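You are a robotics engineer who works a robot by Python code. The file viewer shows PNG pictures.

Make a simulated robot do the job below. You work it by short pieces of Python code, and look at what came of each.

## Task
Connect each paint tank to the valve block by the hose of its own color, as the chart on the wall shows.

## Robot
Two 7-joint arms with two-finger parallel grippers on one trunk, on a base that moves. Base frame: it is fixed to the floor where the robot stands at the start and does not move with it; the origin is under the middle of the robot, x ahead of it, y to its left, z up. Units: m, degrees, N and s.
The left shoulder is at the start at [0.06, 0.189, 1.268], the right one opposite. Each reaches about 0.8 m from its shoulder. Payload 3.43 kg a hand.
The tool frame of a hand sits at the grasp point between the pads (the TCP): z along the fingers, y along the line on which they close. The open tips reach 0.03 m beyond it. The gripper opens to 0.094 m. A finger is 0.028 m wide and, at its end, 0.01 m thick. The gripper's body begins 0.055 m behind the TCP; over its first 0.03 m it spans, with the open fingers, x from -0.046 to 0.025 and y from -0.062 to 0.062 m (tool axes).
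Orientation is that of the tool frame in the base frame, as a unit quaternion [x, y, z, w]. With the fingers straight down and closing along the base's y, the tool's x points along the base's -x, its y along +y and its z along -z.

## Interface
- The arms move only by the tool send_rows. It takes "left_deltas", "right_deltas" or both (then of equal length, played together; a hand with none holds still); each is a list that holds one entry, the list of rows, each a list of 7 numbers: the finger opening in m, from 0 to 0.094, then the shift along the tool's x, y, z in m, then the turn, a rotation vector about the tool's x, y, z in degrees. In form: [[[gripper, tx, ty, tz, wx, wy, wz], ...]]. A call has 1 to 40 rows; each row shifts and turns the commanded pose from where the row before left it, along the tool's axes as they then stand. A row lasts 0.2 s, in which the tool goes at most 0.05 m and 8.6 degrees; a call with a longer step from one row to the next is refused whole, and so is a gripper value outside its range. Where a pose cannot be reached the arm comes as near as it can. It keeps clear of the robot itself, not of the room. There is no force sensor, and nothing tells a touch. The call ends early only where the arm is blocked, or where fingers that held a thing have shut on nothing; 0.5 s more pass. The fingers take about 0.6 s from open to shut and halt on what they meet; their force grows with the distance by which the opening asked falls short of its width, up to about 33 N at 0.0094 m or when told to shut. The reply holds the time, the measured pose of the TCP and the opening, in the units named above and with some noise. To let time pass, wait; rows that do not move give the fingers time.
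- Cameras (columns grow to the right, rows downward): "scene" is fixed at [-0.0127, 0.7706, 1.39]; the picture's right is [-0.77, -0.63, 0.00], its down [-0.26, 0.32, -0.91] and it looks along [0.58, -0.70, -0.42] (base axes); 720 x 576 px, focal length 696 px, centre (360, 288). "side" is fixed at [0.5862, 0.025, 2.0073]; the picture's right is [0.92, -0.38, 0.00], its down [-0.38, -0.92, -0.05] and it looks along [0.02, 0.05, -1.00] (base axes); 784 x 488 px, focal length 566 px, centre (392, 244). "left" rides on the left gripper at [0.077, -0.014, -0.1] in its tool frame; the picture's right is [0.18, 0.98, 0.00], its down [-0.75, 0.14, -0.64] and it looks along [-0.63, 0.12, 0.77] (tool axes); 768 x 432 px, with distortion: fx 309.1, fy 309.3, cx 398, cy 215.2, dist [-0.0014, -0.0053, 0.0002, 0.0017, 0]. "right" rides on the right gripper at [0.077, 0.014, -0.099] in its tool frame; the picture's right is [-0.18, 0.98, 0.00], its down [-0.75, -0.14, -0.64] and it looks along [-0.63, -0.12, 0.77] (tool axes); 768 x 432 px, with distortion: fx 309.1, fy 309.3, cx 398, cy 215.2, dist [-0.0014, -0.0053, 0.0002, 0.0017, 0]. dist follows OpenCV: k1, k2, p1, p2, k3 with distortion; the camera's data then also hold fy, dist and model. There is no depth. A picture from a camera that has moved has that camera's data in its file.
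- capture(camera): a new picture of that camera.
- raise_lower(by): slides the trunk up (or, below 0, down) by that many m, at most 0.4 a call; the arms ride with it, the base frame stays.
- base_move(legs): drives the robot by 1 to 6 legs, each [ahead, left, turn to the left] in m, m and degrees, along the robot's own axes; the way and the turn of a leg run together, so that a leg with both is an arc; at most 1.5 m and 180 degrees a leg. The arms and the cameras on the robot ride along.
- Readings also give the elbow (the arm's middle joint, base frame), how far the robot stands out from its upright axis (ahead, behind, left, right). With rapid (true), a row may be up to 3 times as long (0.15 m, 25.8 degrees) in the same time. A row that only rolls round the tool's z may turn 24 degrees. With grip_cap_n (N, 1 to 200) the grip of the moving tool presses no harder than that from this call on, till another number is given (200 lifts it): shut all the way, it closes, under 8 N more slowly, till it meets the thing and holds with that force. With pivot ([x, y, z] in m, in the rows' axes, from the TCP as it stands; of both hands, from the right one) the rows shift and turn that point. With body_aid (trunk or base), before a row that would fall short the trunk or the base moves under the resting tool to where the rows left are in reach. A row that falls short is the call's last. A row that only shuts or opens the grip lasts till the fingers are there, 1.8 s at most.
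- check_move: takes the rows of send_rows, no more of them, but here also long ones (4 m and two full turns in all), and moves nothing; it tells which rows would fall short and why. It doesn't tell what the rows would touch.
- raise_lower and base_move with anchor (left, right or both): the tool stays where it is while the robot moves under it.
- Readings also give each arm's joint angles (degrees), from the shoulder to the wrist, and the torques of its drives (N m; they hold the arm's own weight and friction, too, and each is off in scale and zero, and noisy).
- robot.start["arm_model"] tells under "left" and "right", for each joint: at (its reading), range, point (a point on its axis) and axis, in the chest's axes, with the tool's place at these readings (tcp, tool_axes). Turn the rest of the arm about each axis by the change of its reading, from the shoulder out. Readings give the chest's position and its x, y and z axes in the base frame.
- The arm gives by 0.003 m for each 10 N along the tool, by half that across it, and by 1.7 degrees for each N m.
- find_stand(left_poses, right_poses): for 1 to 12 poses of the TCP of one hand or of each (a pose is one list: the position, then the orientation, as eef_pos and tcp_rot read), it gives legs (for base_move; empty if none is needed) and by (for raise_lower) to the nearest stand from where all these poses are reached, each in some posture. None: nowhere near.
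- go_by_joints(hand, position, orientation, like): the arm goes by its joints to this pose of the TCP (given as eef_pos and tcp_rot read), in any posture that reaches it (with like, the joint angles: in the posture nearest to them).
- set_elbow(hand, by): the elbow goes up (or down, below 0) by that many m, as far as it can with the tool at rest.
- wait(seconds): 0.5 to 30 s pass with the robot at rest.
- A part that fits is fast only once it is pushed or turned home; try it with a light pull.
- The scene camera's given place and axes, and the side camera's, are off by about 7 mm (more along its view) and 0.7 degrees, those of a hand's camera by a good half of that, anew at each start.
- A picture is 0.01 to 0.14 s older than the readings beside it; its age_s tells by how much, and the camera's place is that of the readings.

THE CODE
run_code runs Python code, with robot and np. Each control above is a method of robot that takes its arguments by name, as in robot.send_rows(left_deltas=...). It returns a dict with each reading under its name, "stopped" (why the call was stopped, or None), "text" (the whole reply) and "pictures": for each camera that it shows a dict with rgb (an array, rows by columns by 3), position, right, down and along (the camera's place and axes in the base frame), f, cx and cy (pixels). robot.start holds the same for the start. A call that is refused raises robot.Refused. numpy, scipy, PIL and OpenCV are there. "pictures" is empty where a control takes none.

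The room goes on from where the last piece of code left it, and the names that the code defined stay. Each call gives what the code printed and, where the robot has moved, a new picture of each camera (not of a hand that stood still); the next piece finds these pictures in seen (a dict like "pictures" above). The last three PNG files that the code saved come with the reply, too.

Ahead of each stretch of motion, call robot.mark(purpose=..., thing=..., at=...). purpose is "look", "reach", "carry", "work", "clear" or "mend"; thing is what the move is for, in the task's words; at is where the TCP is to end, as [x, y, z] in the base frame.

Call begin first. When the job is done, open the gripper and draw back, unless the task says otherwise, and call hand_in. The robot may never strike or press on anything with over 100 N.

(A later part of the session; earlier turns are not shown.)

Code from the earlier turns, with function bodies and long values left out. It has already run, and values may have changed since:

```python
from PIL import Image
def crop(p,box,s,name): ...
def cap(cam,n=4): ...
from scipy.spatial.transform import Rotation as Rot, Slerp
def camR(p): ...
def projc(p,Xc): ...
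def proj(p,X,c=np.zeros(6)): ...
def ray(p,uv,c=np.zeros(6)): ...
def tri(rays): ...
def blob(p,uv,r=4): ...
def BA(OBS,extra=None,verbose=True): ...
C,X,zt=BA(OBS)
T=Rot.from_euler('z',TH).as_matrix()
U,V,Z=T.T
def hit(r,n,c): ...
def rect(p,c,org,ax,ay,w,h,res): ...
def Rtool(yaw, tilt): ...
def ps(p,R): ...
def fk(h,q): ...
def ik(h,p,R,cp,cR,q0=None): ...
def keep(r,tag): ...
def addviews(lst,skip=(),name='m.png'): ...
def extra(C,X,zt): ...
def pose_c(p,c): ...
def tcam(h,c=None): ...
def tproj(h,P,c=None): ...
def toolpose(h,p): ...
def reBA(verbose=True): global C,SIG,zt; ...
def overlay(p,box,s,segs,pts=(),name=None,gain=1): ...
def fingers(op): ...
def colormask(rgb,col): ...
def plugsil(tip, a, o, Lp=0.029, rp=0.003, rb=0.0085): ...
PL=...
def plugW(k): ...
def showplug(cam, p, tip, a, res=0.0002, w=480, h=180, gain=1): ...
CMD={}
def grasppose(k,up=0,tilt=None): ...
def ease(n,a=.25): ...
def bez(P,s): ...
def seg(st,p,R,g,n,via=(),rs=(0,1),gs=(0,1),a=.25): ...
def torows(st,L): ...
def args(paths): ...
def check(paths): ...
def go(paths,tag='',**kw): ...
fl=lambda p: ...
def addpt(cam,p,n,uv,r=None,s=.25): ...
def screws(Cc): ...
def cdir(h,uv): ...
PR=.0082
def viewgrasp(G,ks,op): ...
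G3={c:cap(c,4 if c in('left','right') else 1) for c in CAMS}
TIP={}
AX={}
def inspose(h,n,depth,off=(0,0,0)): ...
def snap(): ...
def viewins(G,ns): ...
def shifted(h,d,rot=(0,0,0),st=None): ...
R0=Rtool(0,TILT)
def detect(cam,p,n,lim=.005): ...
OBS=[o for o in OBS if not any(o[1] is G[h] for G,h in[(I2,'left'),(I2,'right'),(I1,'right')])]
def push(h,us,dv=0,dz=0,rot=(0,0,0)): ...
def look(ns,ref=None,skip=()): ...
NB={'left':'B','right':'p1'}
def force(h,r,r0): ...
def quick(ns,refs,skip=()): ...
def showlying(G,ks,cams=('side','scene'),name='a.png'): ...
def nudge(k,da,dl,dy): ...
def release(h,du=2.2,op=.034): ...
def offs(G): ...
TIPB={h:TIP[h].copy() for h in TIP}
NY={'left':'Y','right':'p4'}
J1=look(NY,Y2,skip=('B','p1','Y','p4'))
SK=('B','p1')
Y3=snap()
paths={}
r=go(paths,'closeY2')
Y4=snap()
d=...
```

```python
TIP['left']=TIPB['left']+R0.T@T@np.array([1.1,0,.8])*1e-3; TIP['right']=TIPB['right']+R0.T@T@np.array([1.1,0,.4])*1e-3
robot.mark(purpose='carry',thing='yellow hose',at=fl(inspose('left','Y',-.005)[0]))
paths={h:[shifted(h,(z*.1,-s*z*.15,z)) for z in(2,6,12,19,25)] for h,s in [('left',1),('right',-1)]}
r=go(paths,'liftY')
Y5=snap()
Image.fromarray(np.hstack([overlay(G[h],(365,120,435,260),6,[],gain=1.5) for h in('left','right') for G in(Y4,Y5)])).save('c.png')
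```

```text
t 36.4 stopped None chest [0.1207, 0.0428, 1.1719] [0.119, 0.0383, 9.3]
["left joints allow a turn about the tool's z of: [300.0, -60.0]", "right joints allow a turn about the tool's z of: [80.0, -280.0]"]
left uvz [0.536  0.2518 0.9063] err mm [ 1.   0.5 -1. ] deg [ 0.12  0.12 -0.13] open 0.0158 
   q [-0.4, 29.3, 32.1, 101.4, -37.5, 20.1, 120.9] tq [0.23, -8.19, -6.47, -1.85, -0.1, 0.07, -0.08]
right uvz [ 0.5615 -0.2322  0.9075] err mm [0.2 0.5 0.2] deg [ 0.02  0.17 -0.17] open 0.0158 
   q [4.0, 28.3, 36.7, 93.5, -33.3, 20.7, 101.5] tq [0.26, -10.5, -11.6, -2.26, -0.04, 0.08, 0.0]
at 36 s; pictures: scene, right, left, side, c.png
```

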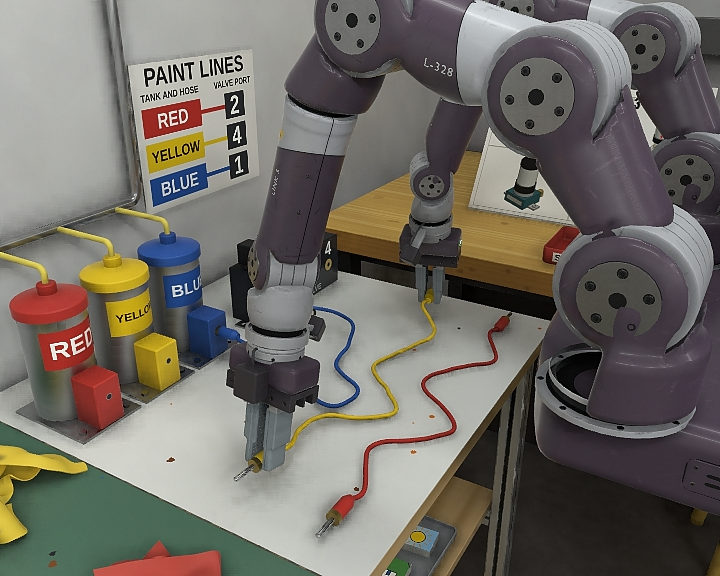

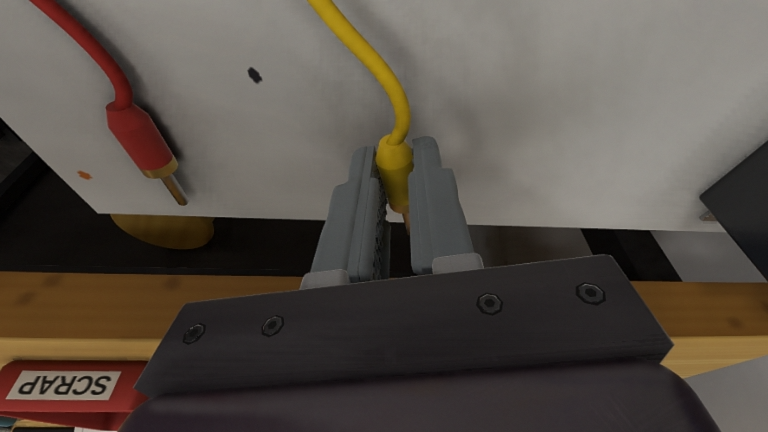

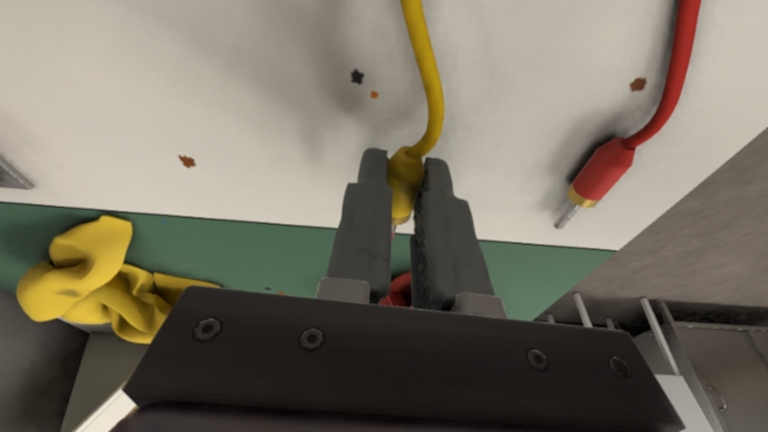

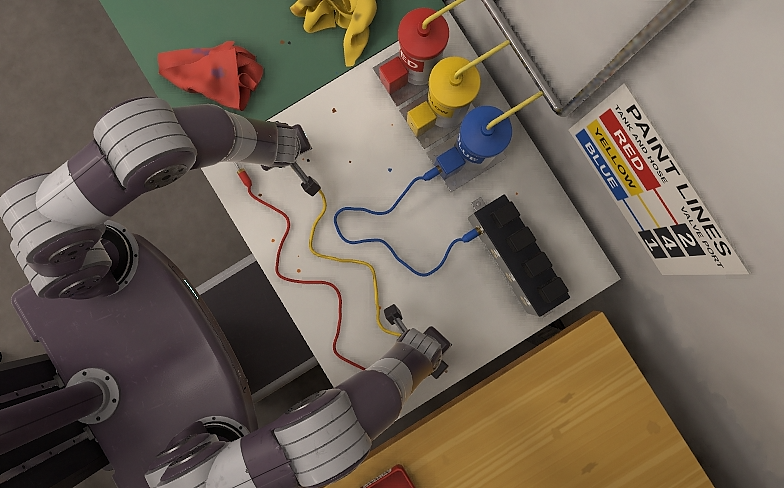

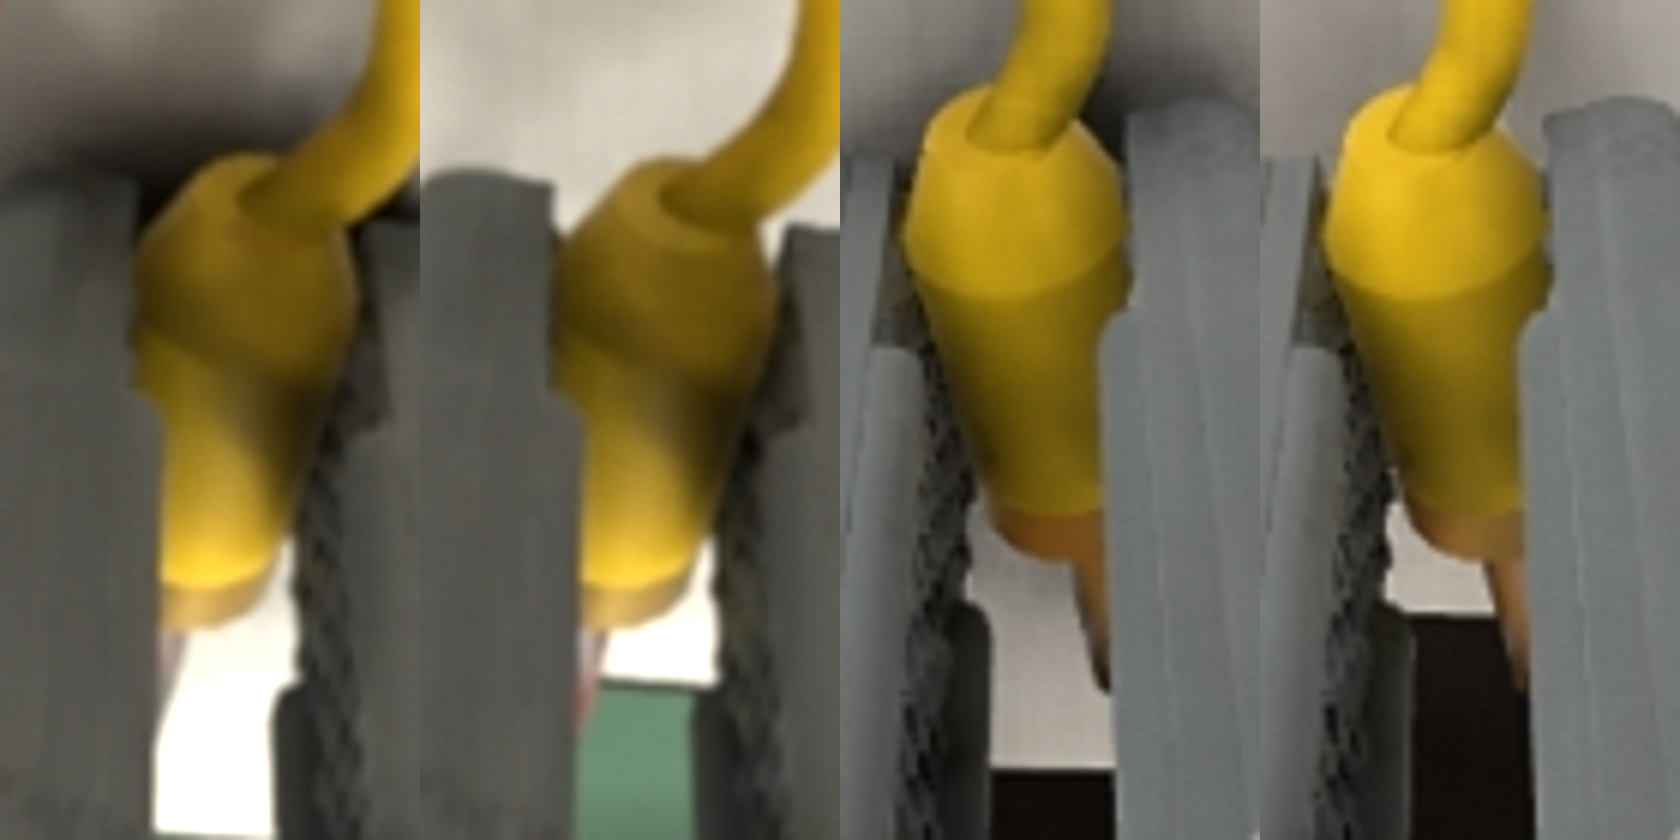

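```python
paths={}
for h,n in NY.items():
    s=1 if h=='left' else -1
    p,R=inspose(h,n,-.005,(0,.0005,0) if h=='left' else (0,-.0005,.0005)); p,R,_=shifted(h,(0,0,0),(0,-.3,0),st=[p,R,0])
    paths[h]=seg(CMD[h],p,R,0,18,via=[CMD[h][0]+Z*.045+U*.02-s*V*.035,p-U*.06+Z*.025],rs=(.03,.92))
check({h:paths[h]+[[*inspose(h,n,.04),0]] for h,n in NY.items()})
r=go(paths,'carryY'); rfree=r
J1=look(NY,Y4,skip=('B','p1','Y','p4'))
```

```text
left_deltas 19 0.0451 6.47
right_deltas 19 0.0451 5.64
every row is in reach
t 40.4 stopped None chest [0.1205, 0.0412, 1.1713] [0.119, 0.0383, 9.3]
["left joints allow a turn about the tool's z of: [180.0, -160.0]", "right joints allow a turn about the tool's z of: [180.0, -160.0]"]
left uvz [0.7156 0.1669 0.9172] err mm [ 0.7 -0.2 -1.1] deg [-0.08 -0.02  0.04] open 0.016 
   q [-5.1, 55.7, 6.3, 78.3, -2.5, 27.3, 7.3] tq [-0.33, -11.8, -7.69, -3.06, -0.09, -0.19, -0.12]
right uvz [ 0.7144 -0.2434  0.9179] err mm [-0.5 -0.2 -2.1] deg [-0.2  -0.24 -0.09] open 0.0157 
   q [8.8, 53.0, 12.4, 73.8, 3.8, 28.3, -11.9] tq [-0.3, -14.34, -13.1, -3.27, -0.07, -0.4, -0.01]
left  s8[-1.  -0.7  0. ] s9[-0.6 -0.4  0. ] R[ 0.  -0.2  0.1]
right  p2[ 0.  -0.3  0.8] p3[ 0.  -0.2  0.8]
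cost 50.8 dof 368 zt 0.8536 0.0018
left tool-cmd [ 0.1 -0.  -1.3] [0.   0.03 0.05] tip-hole [-4.8  0.5 -1.4]
right tool-cmd [-1.5  1.8 -1.3] [-0.02 -0.3  -0.1 ] tip-hole [-6.4  1.1 -0.6]
at 40 s; pictures: scene, right, left, side, a.png, b.png, c.png
```

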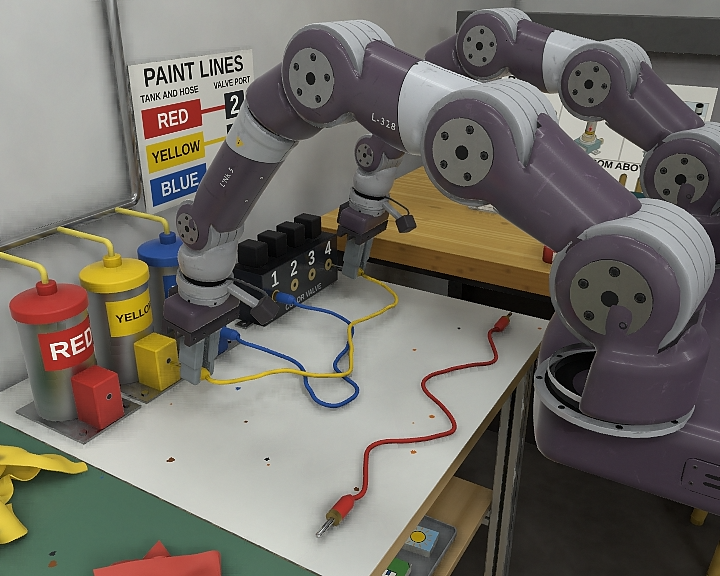

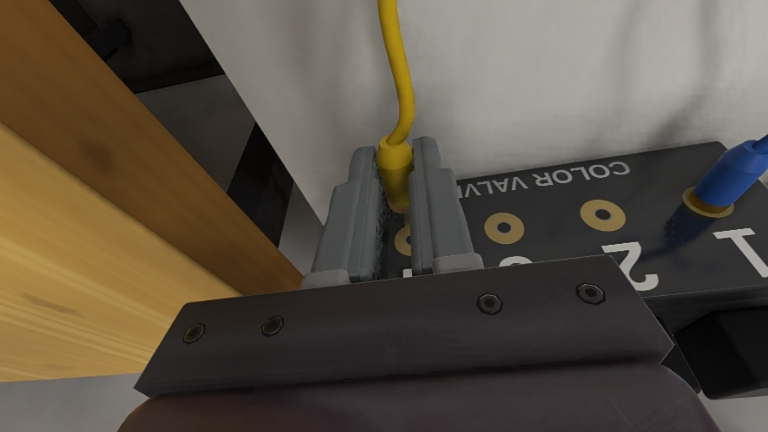

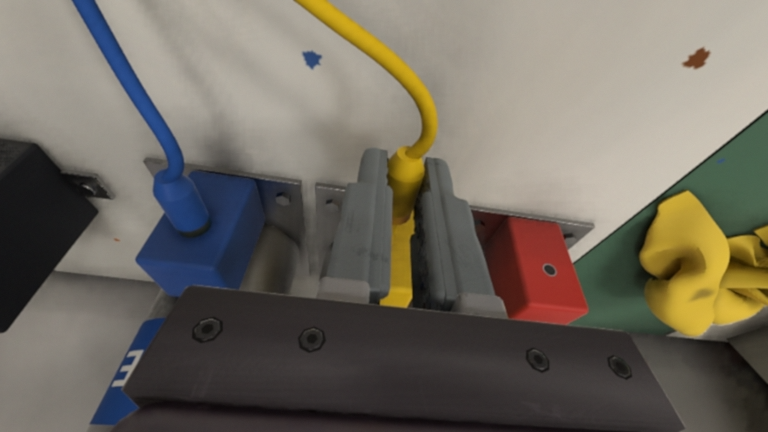

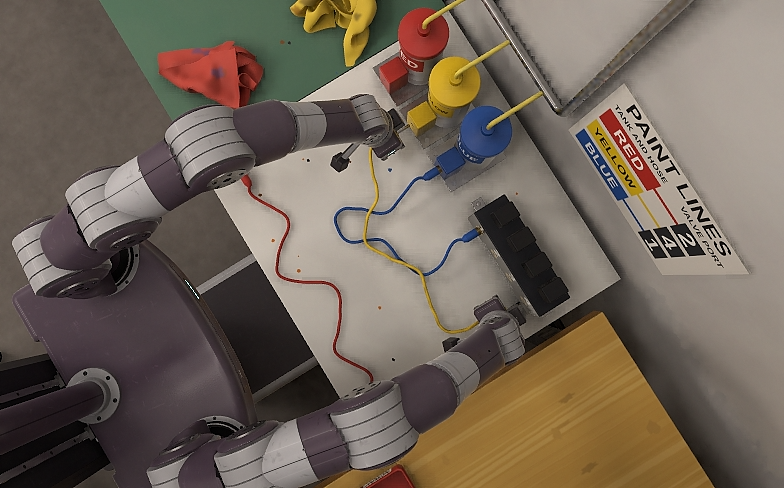

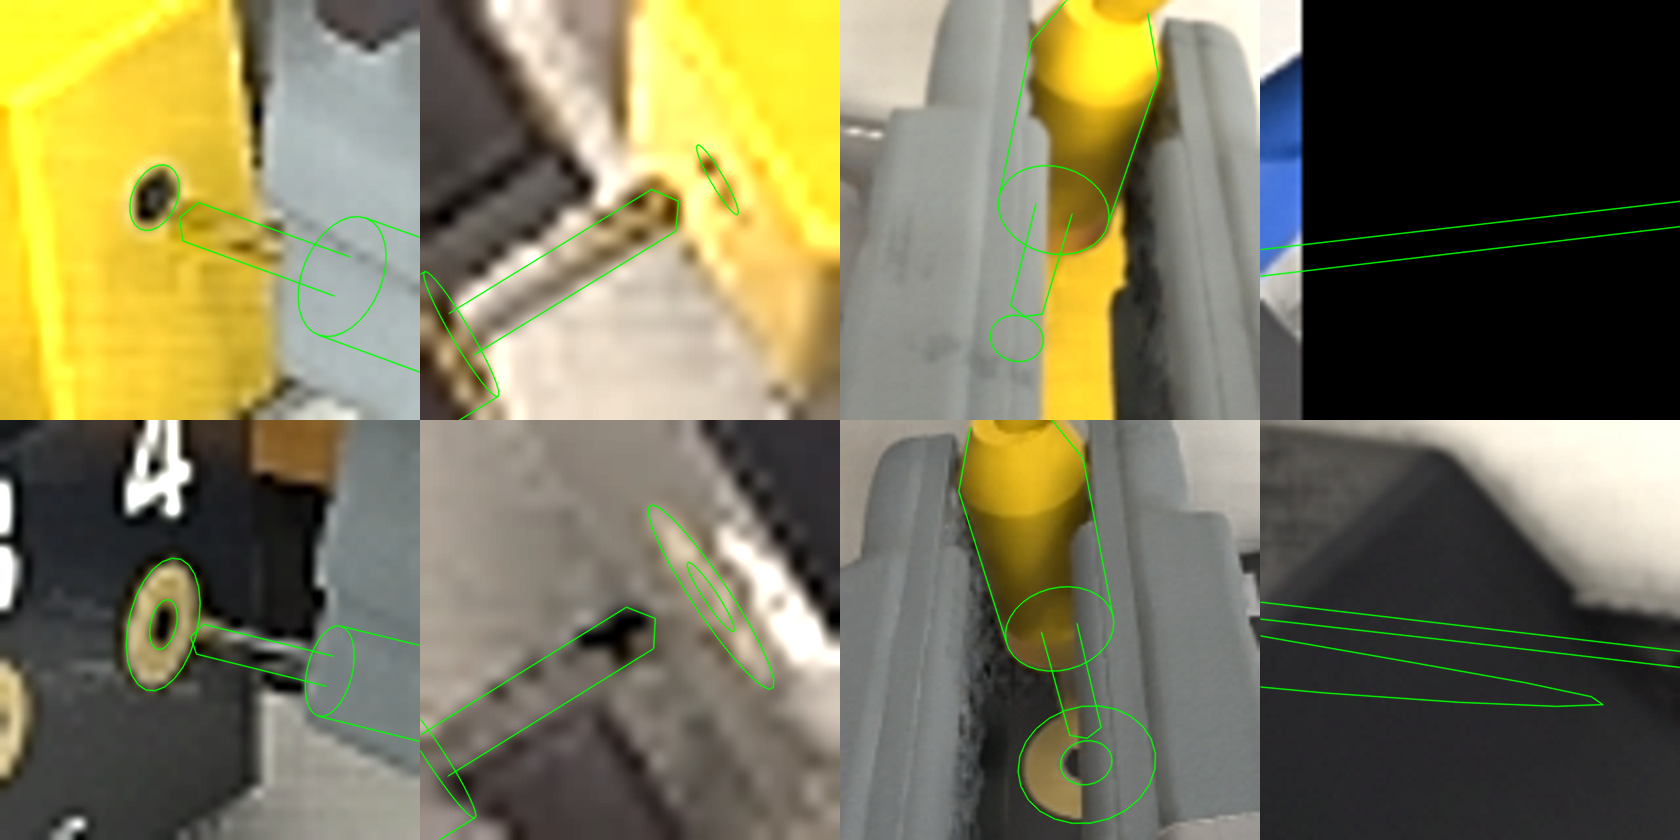

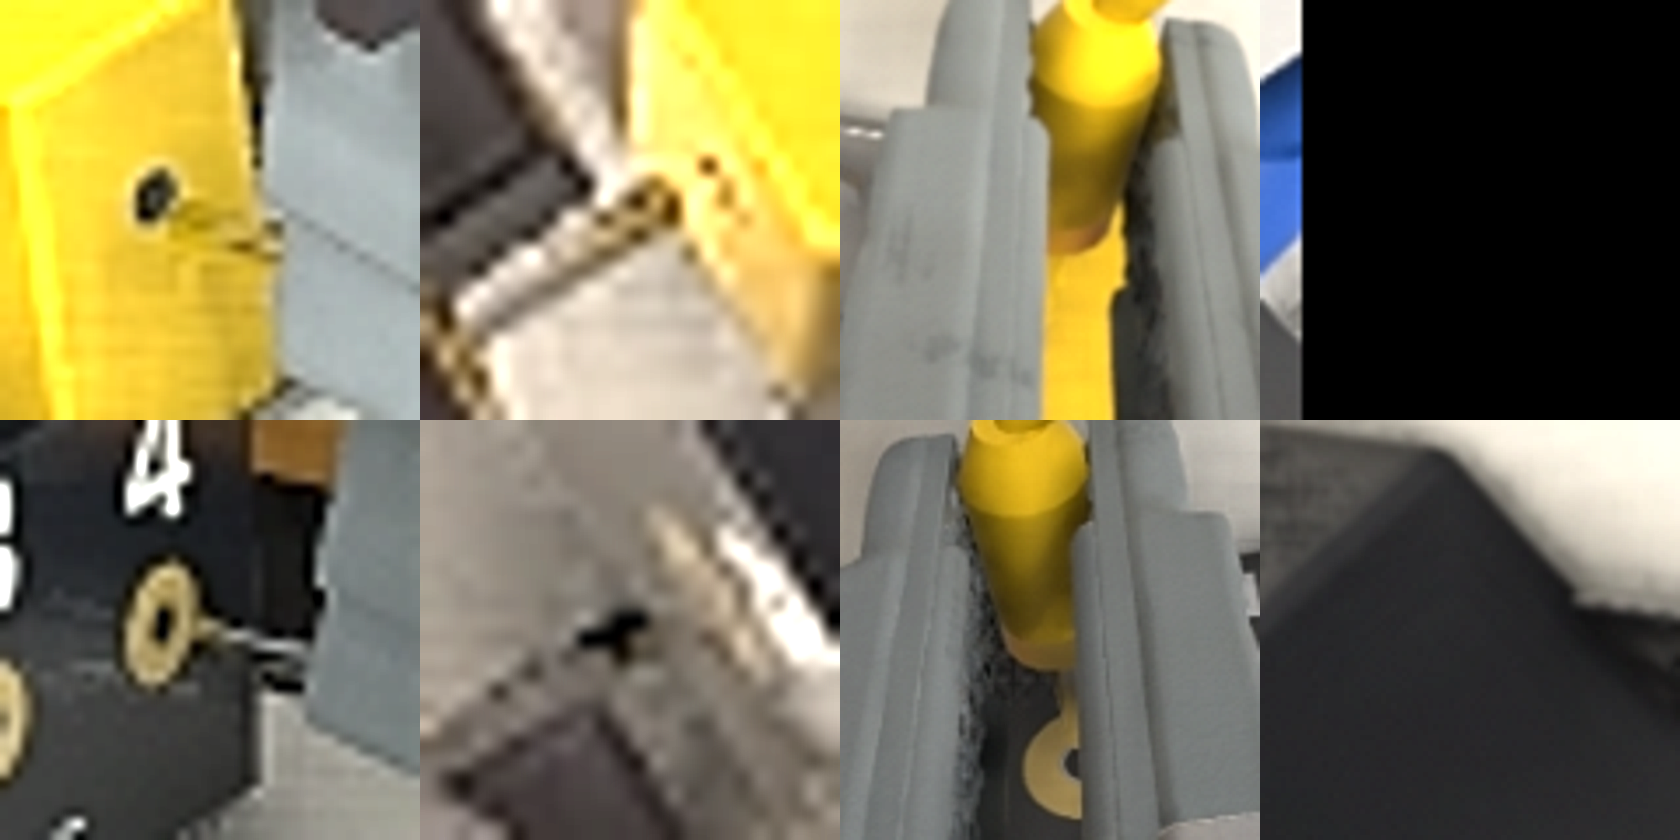

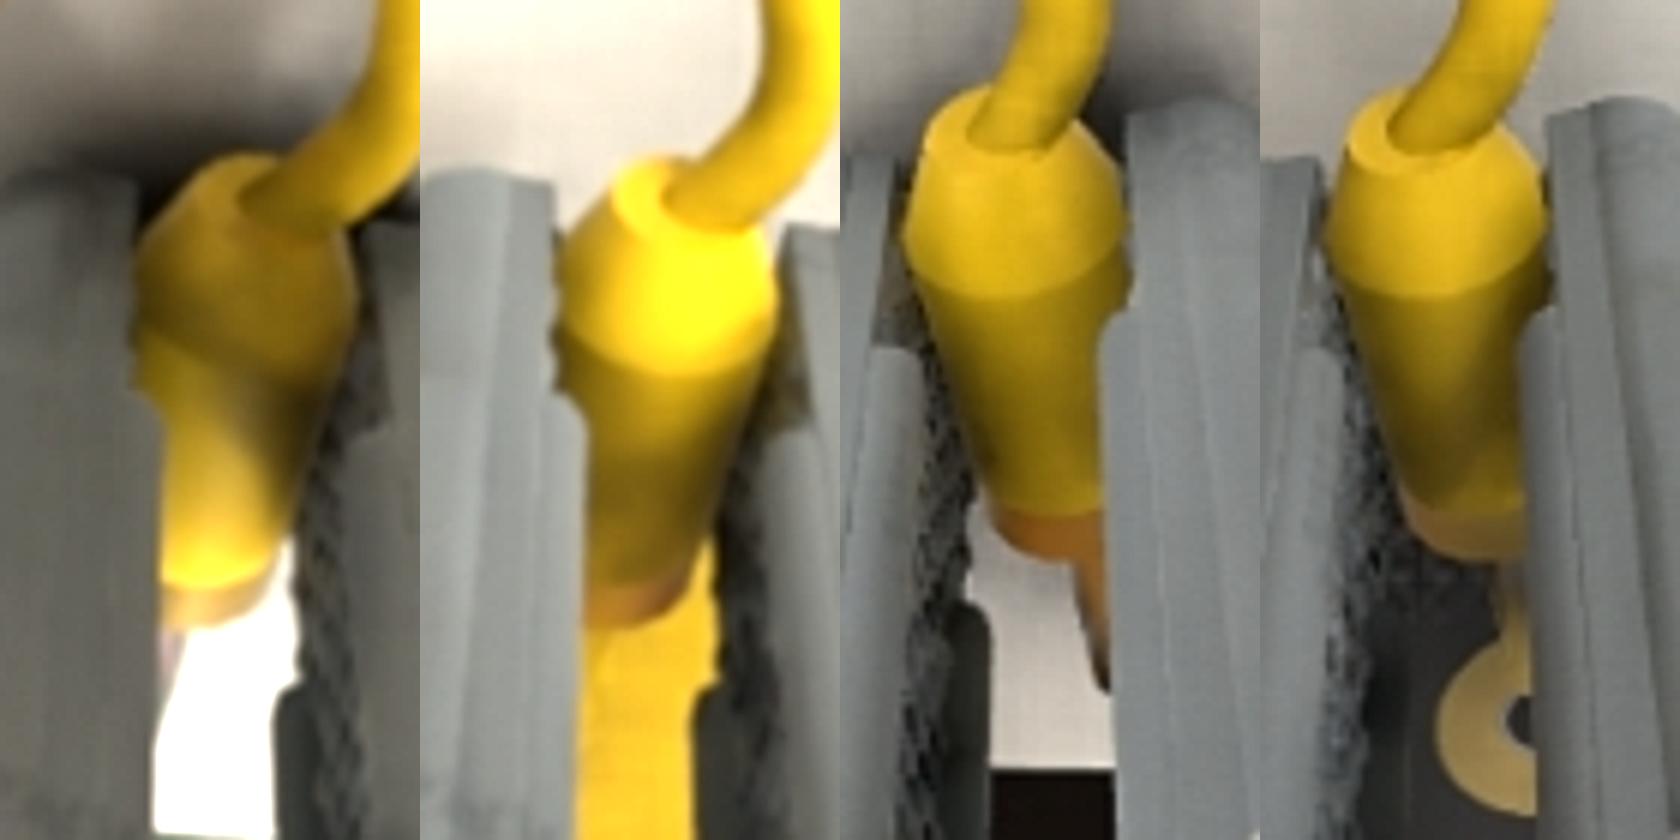

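```python
robot.mark(purpose='work',thing='yellow hose into yellow tank and valve port 4',at=fl(inspose('left','Y',.0295)[0]))
r=go({'left':push('left',[1.5,3,4.5,6.5,9.5,13],-.5,1.5),'right':push('right',[2,4.2,6,8,11,14.6],-1.1,.7,(0,.3,0))},'in1Y')
print([force(h,r,rfree) for h in NB])
SK=('B','p1','Y','p4')
J2=look(NY,J1,skip=SK)
```

```text
t 42.2 stopped None chest [0.1209, 0.0408, 1.1713] [0.119, 0.0382, 9.3]
["left joints allow a turn about the tool's z of: [180.0, -160.0]", "right joints allow a turn about the tool's z of: [180.0, -160.0]"]
left uvz [0.7292 0.1663 0.9178] err mm [ 1.4 -0.3 -2. ] deg [ 0.05  0.09 -0.06] open 0.016 
   q [-4.9, 58.2, 4.9, 74.4, -2.0, 30.2, 6.5] tq [1.53, -11.97, -8.1, -3.53, -0.14, -0.21, -0.11]
right uvz [ 0.729  -0.2432  0.9189] err mm [-0.6  1.2 -2.1] deg [-0.02  0.02 -0.3 ] open 0.0157 
   q [8.6, 56.2, 10.4, 69.4, 3.3, 32.0, -11.0] tq [-0.8, -15.48, -14.25, -3.7, -0.03, -0.2, -0.02]
[array([0.2, 2.7, 0.9]), array([-1.8,  1. ,  3.7])]
left  s9[ 0.  -0.8  0. ] s10[-0.2 -0.7  0. ] R[ 0.  -0.6 -0.1]
right  p2[ 0.   0.3 -0.4] p3[ 0.  -0.1 -0.5]
cost 51.7 dof 378 zt 0.8536 0.0018
left tool-cmd [ 0.8 -0.3 -1.5] [-0.1   0.07 -0.2 ] tip-hole [ 8.9 -0.5 -0. ]
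right tool-cmd [-2.5  1.5 -1.3] [ 0.1  -0.13 -0.29] tip-hole [ 7.2 -0.4  0. ]
at 42 s; pictures: scene, right, left, side, a.png, b.png, c.png
```

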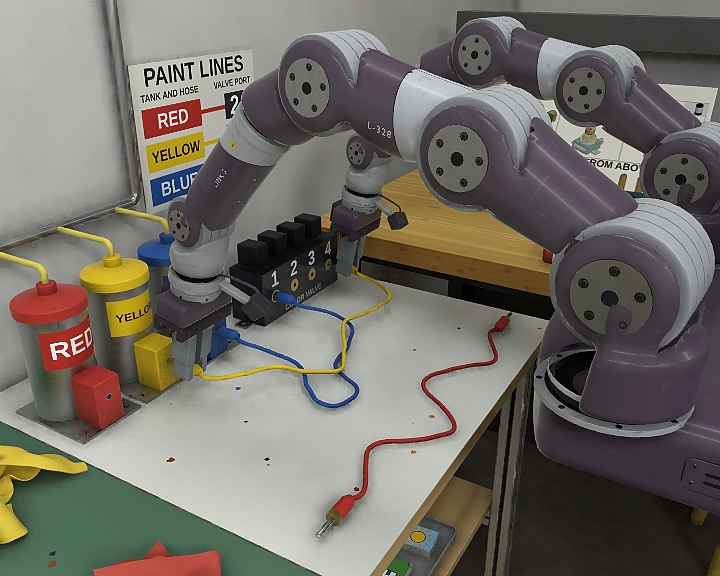

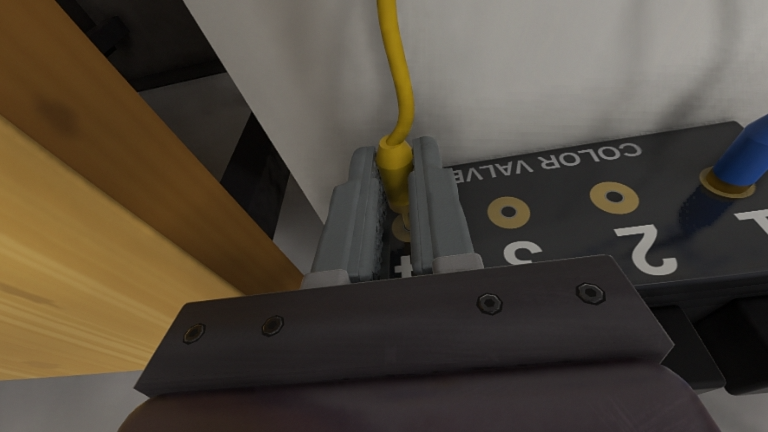

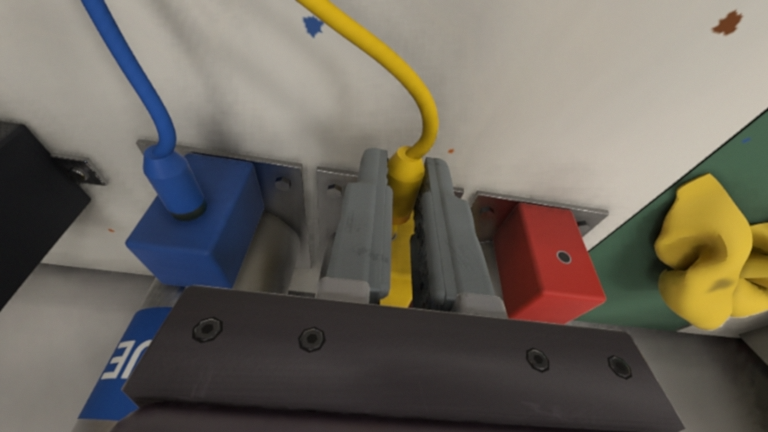

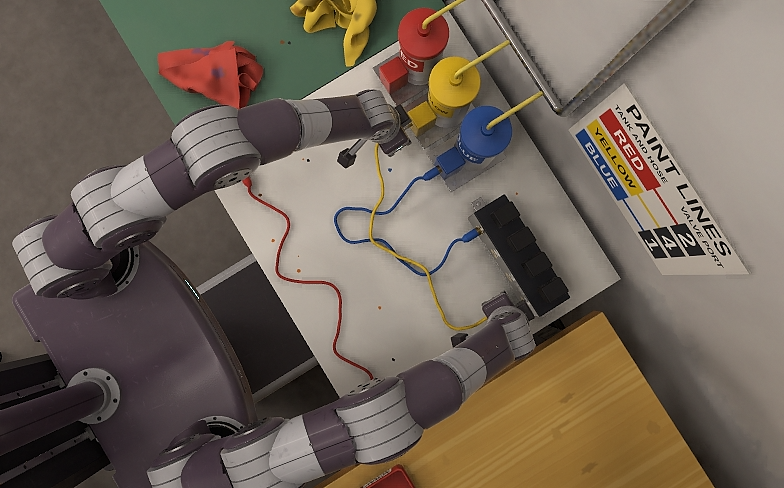

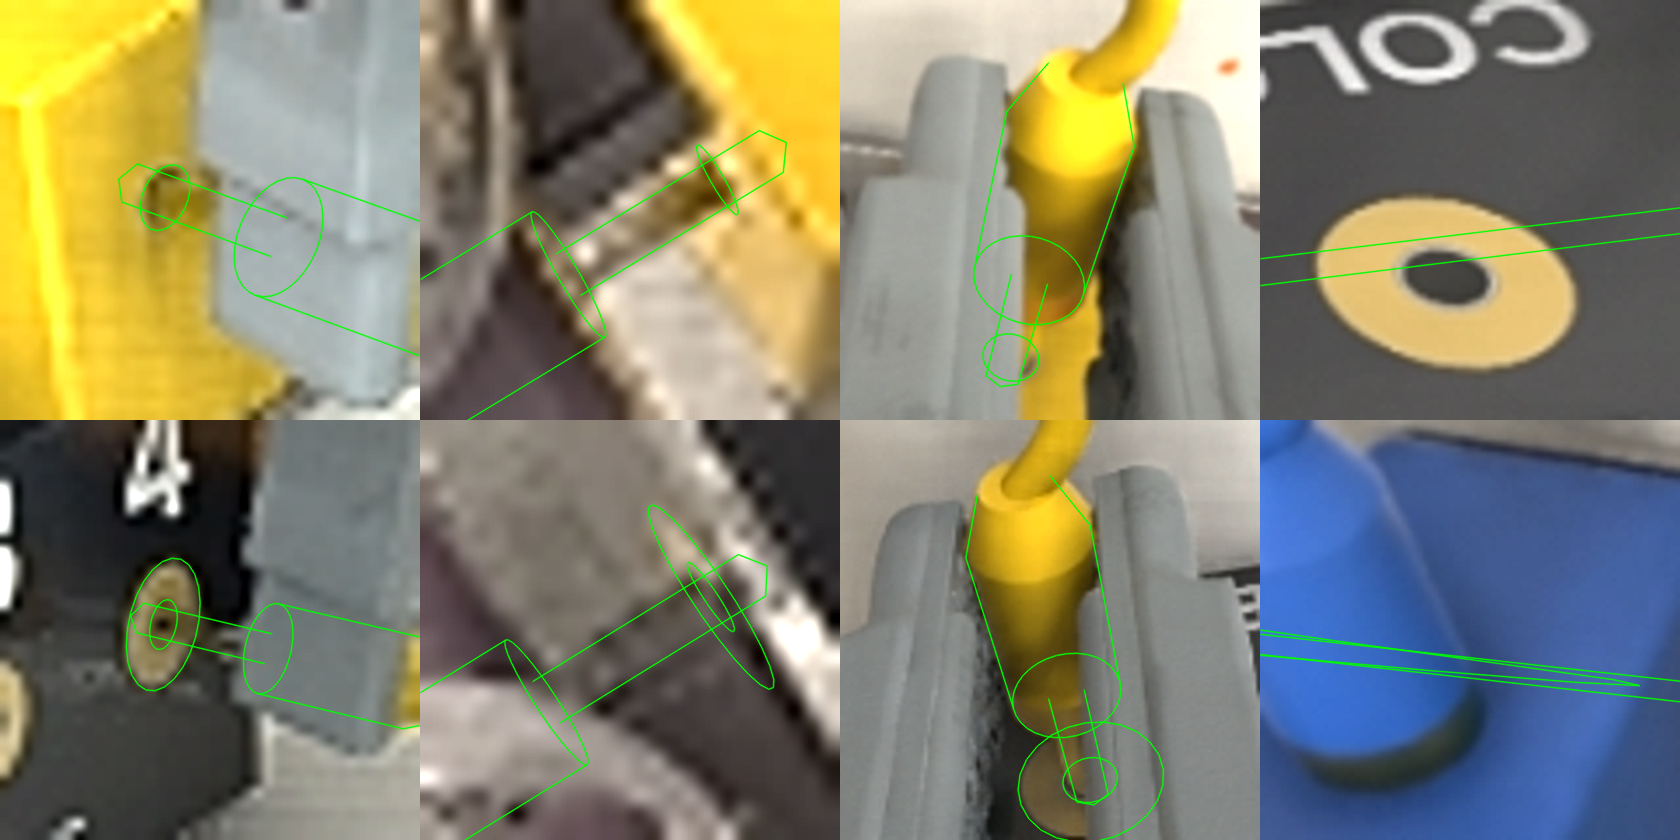

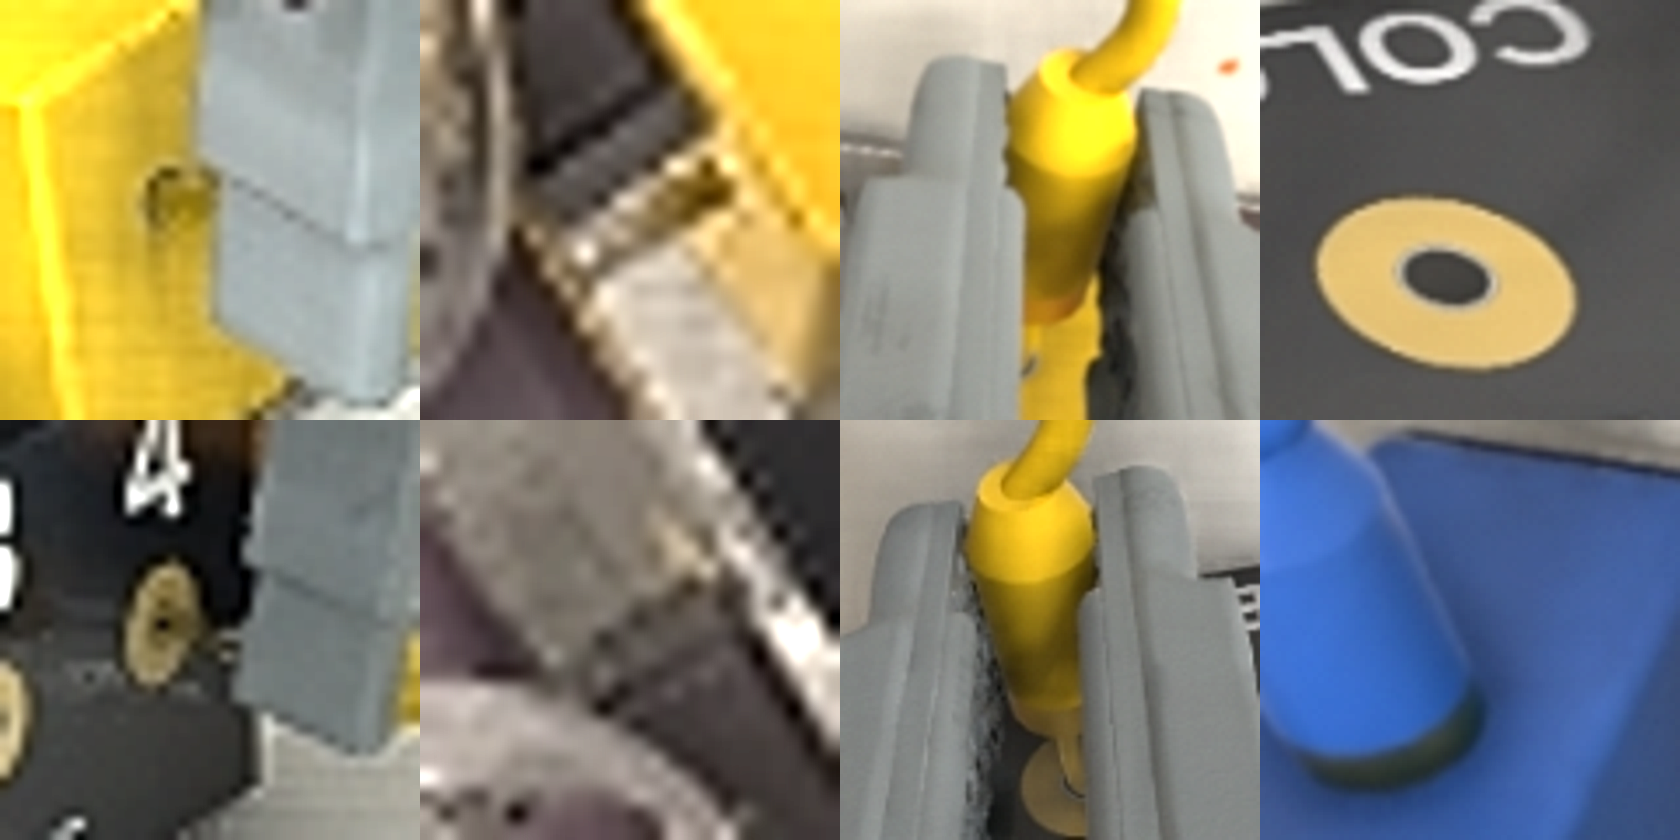

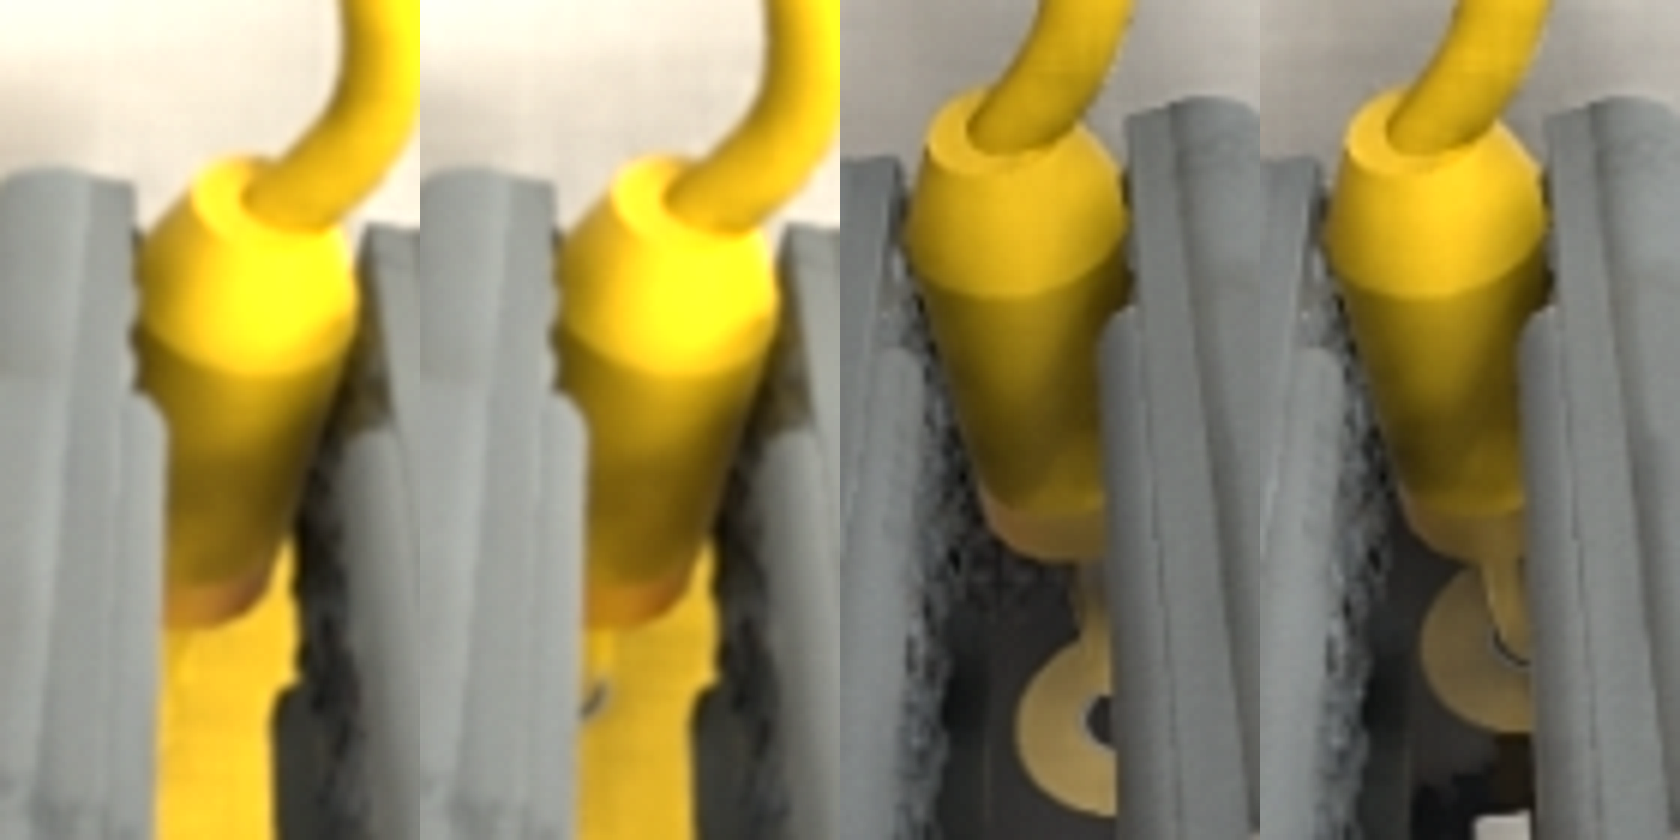

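```python
fr=np.array([.15,.32,.49,.64,.77,.87,.95,1])
r=go({'left':push('left',fr*30.7,-.4,-.1),'right':push('right',fr*32.3,-.1,-.3)},'in2Y')
print([force(h,r,rfree) for h in NB])
J3=quick(NY,[J1,J2],skip=SK)
```

```text
t 44.0 stopped None chest [0.1158, 0.0409, 1.1718] [0.1189, 0.0383, 9.3]
["left joints allow a turn about the tool's z of: [180.0, -160.0]", "right joints allow a turn about the tool's z of: [180.0, -160.0]"]
left uvz [0.7507 0.1657 0.9193] err mm [-7.8 -0.5 -0.4] deg [0.08 0.55 0.05] open 0.016 
   q [-4.8, 64.9, 1.6, 64.8, -1.8, 37.3, 6.2] tq [1.05, -13.7, -11.0, -7.62, -0.15, -2.06, -0.21]
right uvz [ 0.7501 -0.2433  0.9186] err mm [-11.7   1.1  -2.1] deg [ 0.15  0.82 -0.18] open 0.0159 
   q [8.2, 64.2, 5.9, 58.8, 2.5, 40.3, -9.8] tq [-2.24, -19.74, -23.56, -8.55, 0.75, -4.84, 0.04]
[array([8.3, 1. , 2.1]), array([20.4,  1.1, -1.3])]
left  s10[-0.3 -0.7  0. ] R[-0.  -0.3 -0.3]
right  p2[-0.  -2.6  0.3] p3[-0.  -2.   0.3]
cost 55.5 dof 386 zt 0.8533 0.0018
left tip-hole [-4.9  0.5 -1.1]
left tip-hole [ 8.8 -0.5  0.2]
left tip-hole [29.7 -0.3 -0. ]
right tip-hole [-6.5  1.1 -0.3]
right tip-hole [ 7.2 -0.4  0.2]
right tip-hole [30.7 -0.1 -1. ]
at 44 s; pictures: scene, right, left, side, c.png
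```

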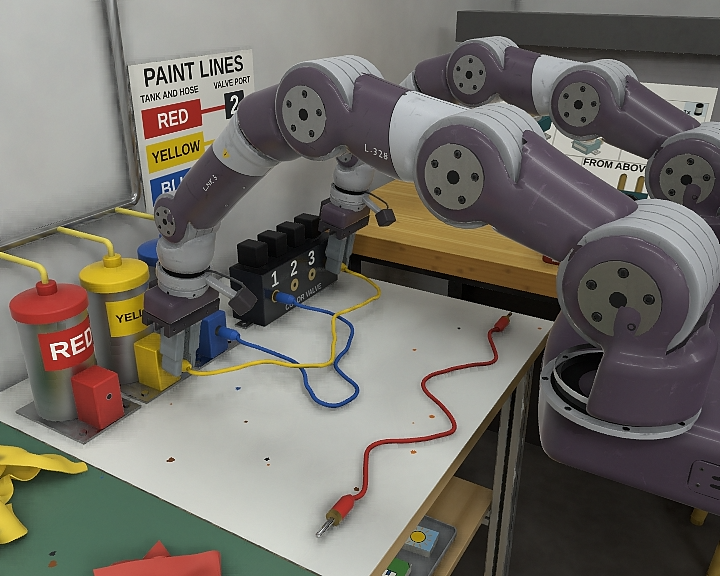

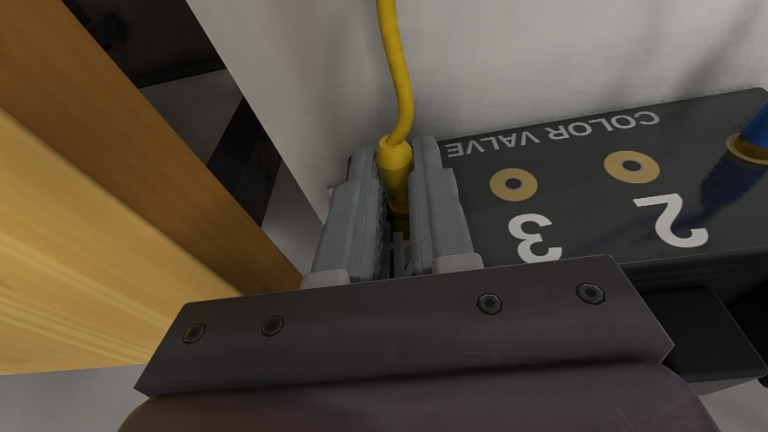

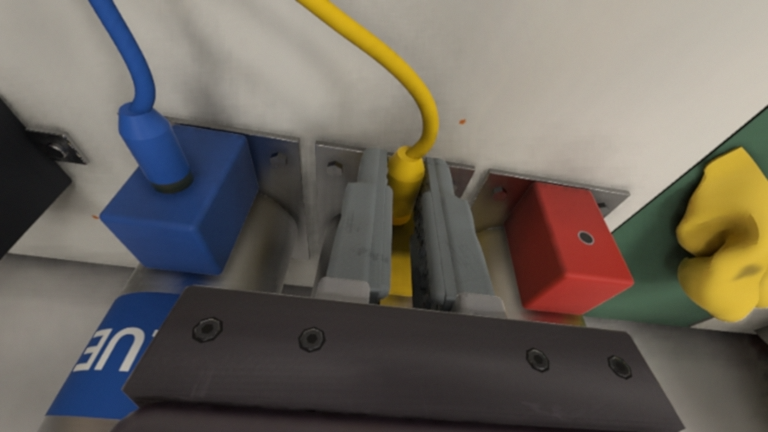

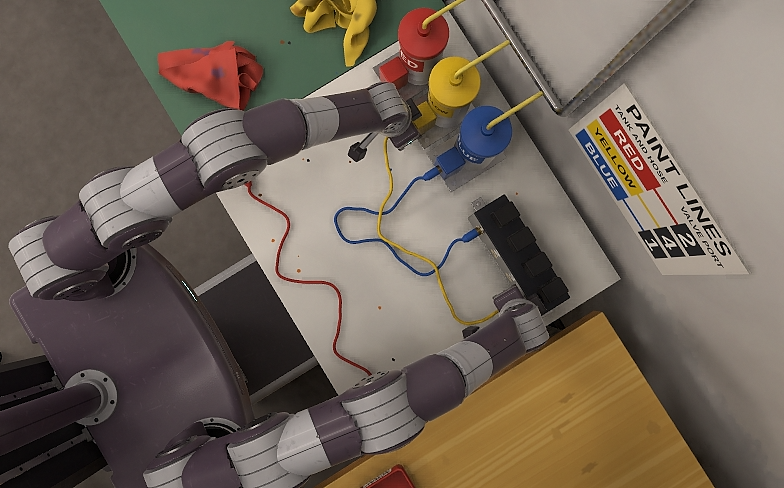

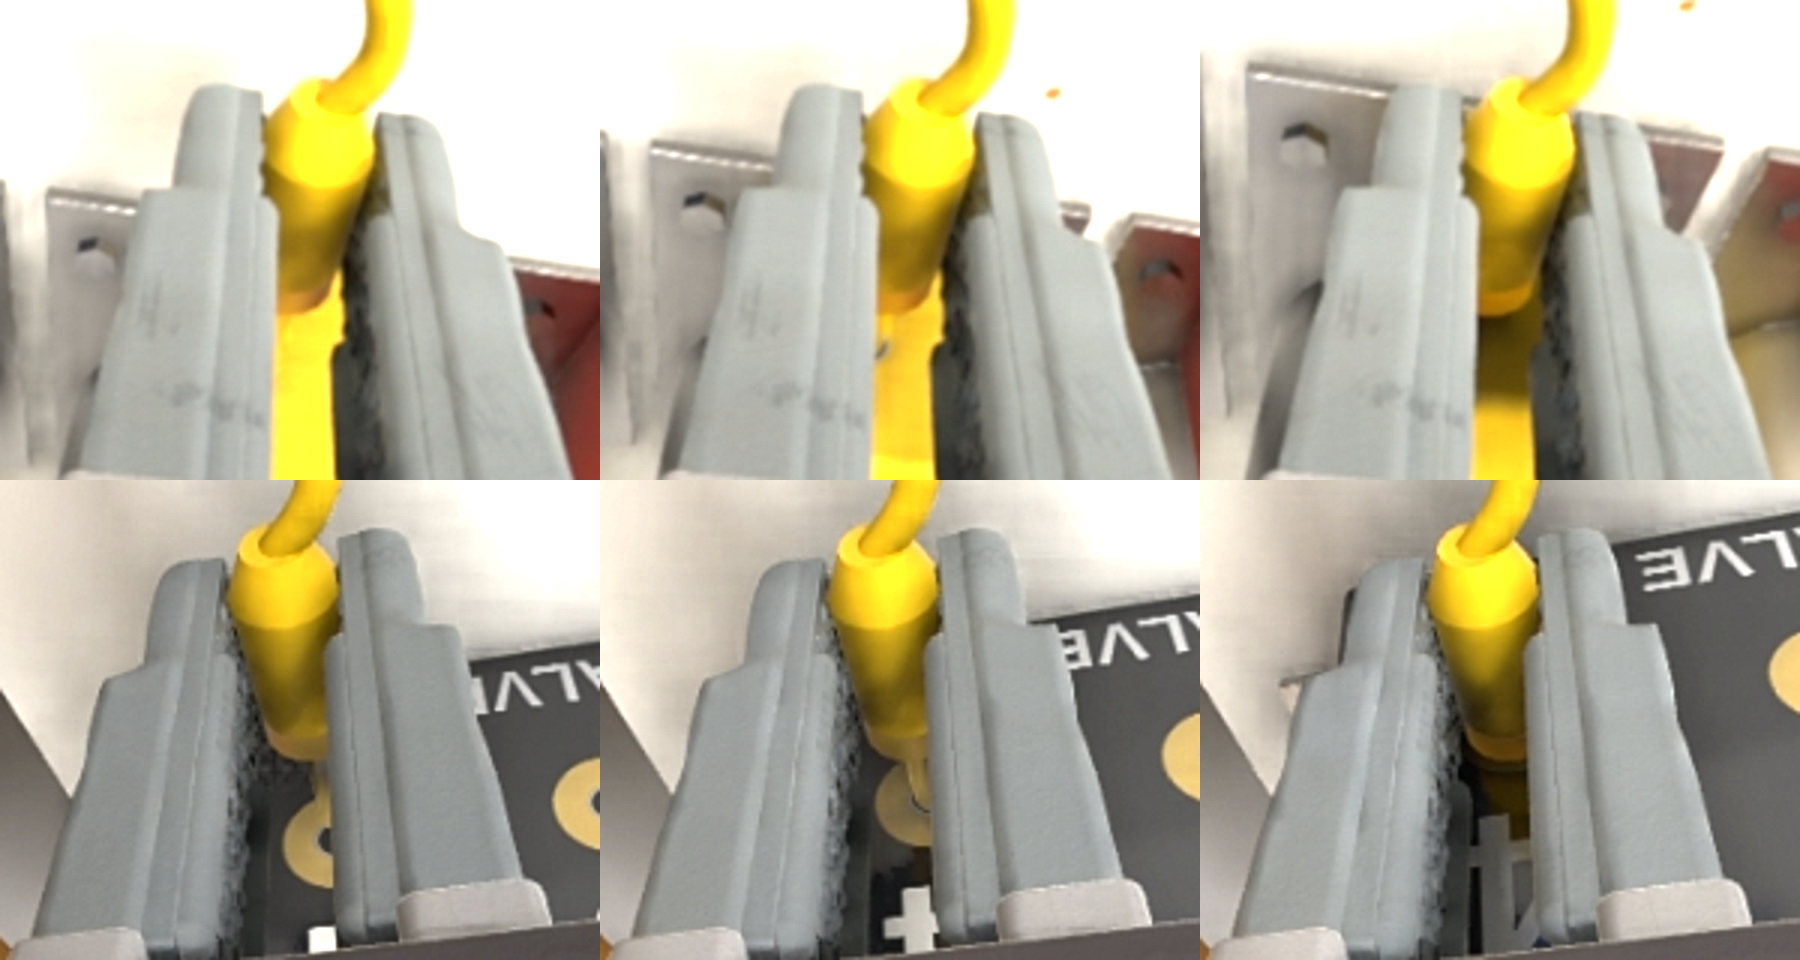

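```python
r=go({'left':push('left',[1.7,3]),'right':push('right',[-1.2,-2.2])},'in3Y')
print([force(h,r,rfree) for h in NB])
J4=quick(NY,[J2,J3],skip=SK)
```

```text
t 44.7 stopped None chest [0.1147, 0.0403, 1.1714] [0.1189, 0.0382, 9.3]
["left joints allow a turn about the tool's z of: [180.0, -160.0]", "right joints allow a turn about the tool's z of: [180.0, -160.0]"]
left uvz [0.751  0.1657 0.9194] err mm [-10.5  -0.4  -0.3] deg [0.23 1.23 0.18] open 0.016 
   q [-4.8, 65.6, 1.2, 63.8, -1.7, 38.4, 6.1] tq [2.4, -14.73, -12.93, -10.62, -0.38, -3.91, -0.2]
right uvz [ 0.7501 -0.2433  0.9185] err mm [-9.5  1.1 -2.2] deg [ 0.15  0.82 -0.18] open 0.0159 
   q [8.2, 64.2, 5.9, 58.8, 2.5, 40.1, -9.8] tq [-1.26, -19.47, -21.36, -6.9, 0.58, -3.01, 0.0]
[array([17.5,  2.4,  0.2]), array([10.8,  1. ,  3.2])]
left  s10[-0.4  0.1  0. ] R[ 0.   0.5 -0.4]
right  p2[ 0.   0.2 -0.8] p3[-0.  -0.2 -0.9]
cost 56.3 dof 394 zt 0.8533 0.0017
left tip-hole [ 8.8 -0.5  0.3]
left tip-hole [29.7 -0.3  0. ]
left tip-hole [29.9 -0.1 -0.4]
right tip-hole [ 7.1 -0.4  0.3]
right tip-hole [30.6 -0.2 -0.9]
right tip-hole [30.1 -0.4 -0.6]
at 45 s; pictures: scene, side, c.png
```

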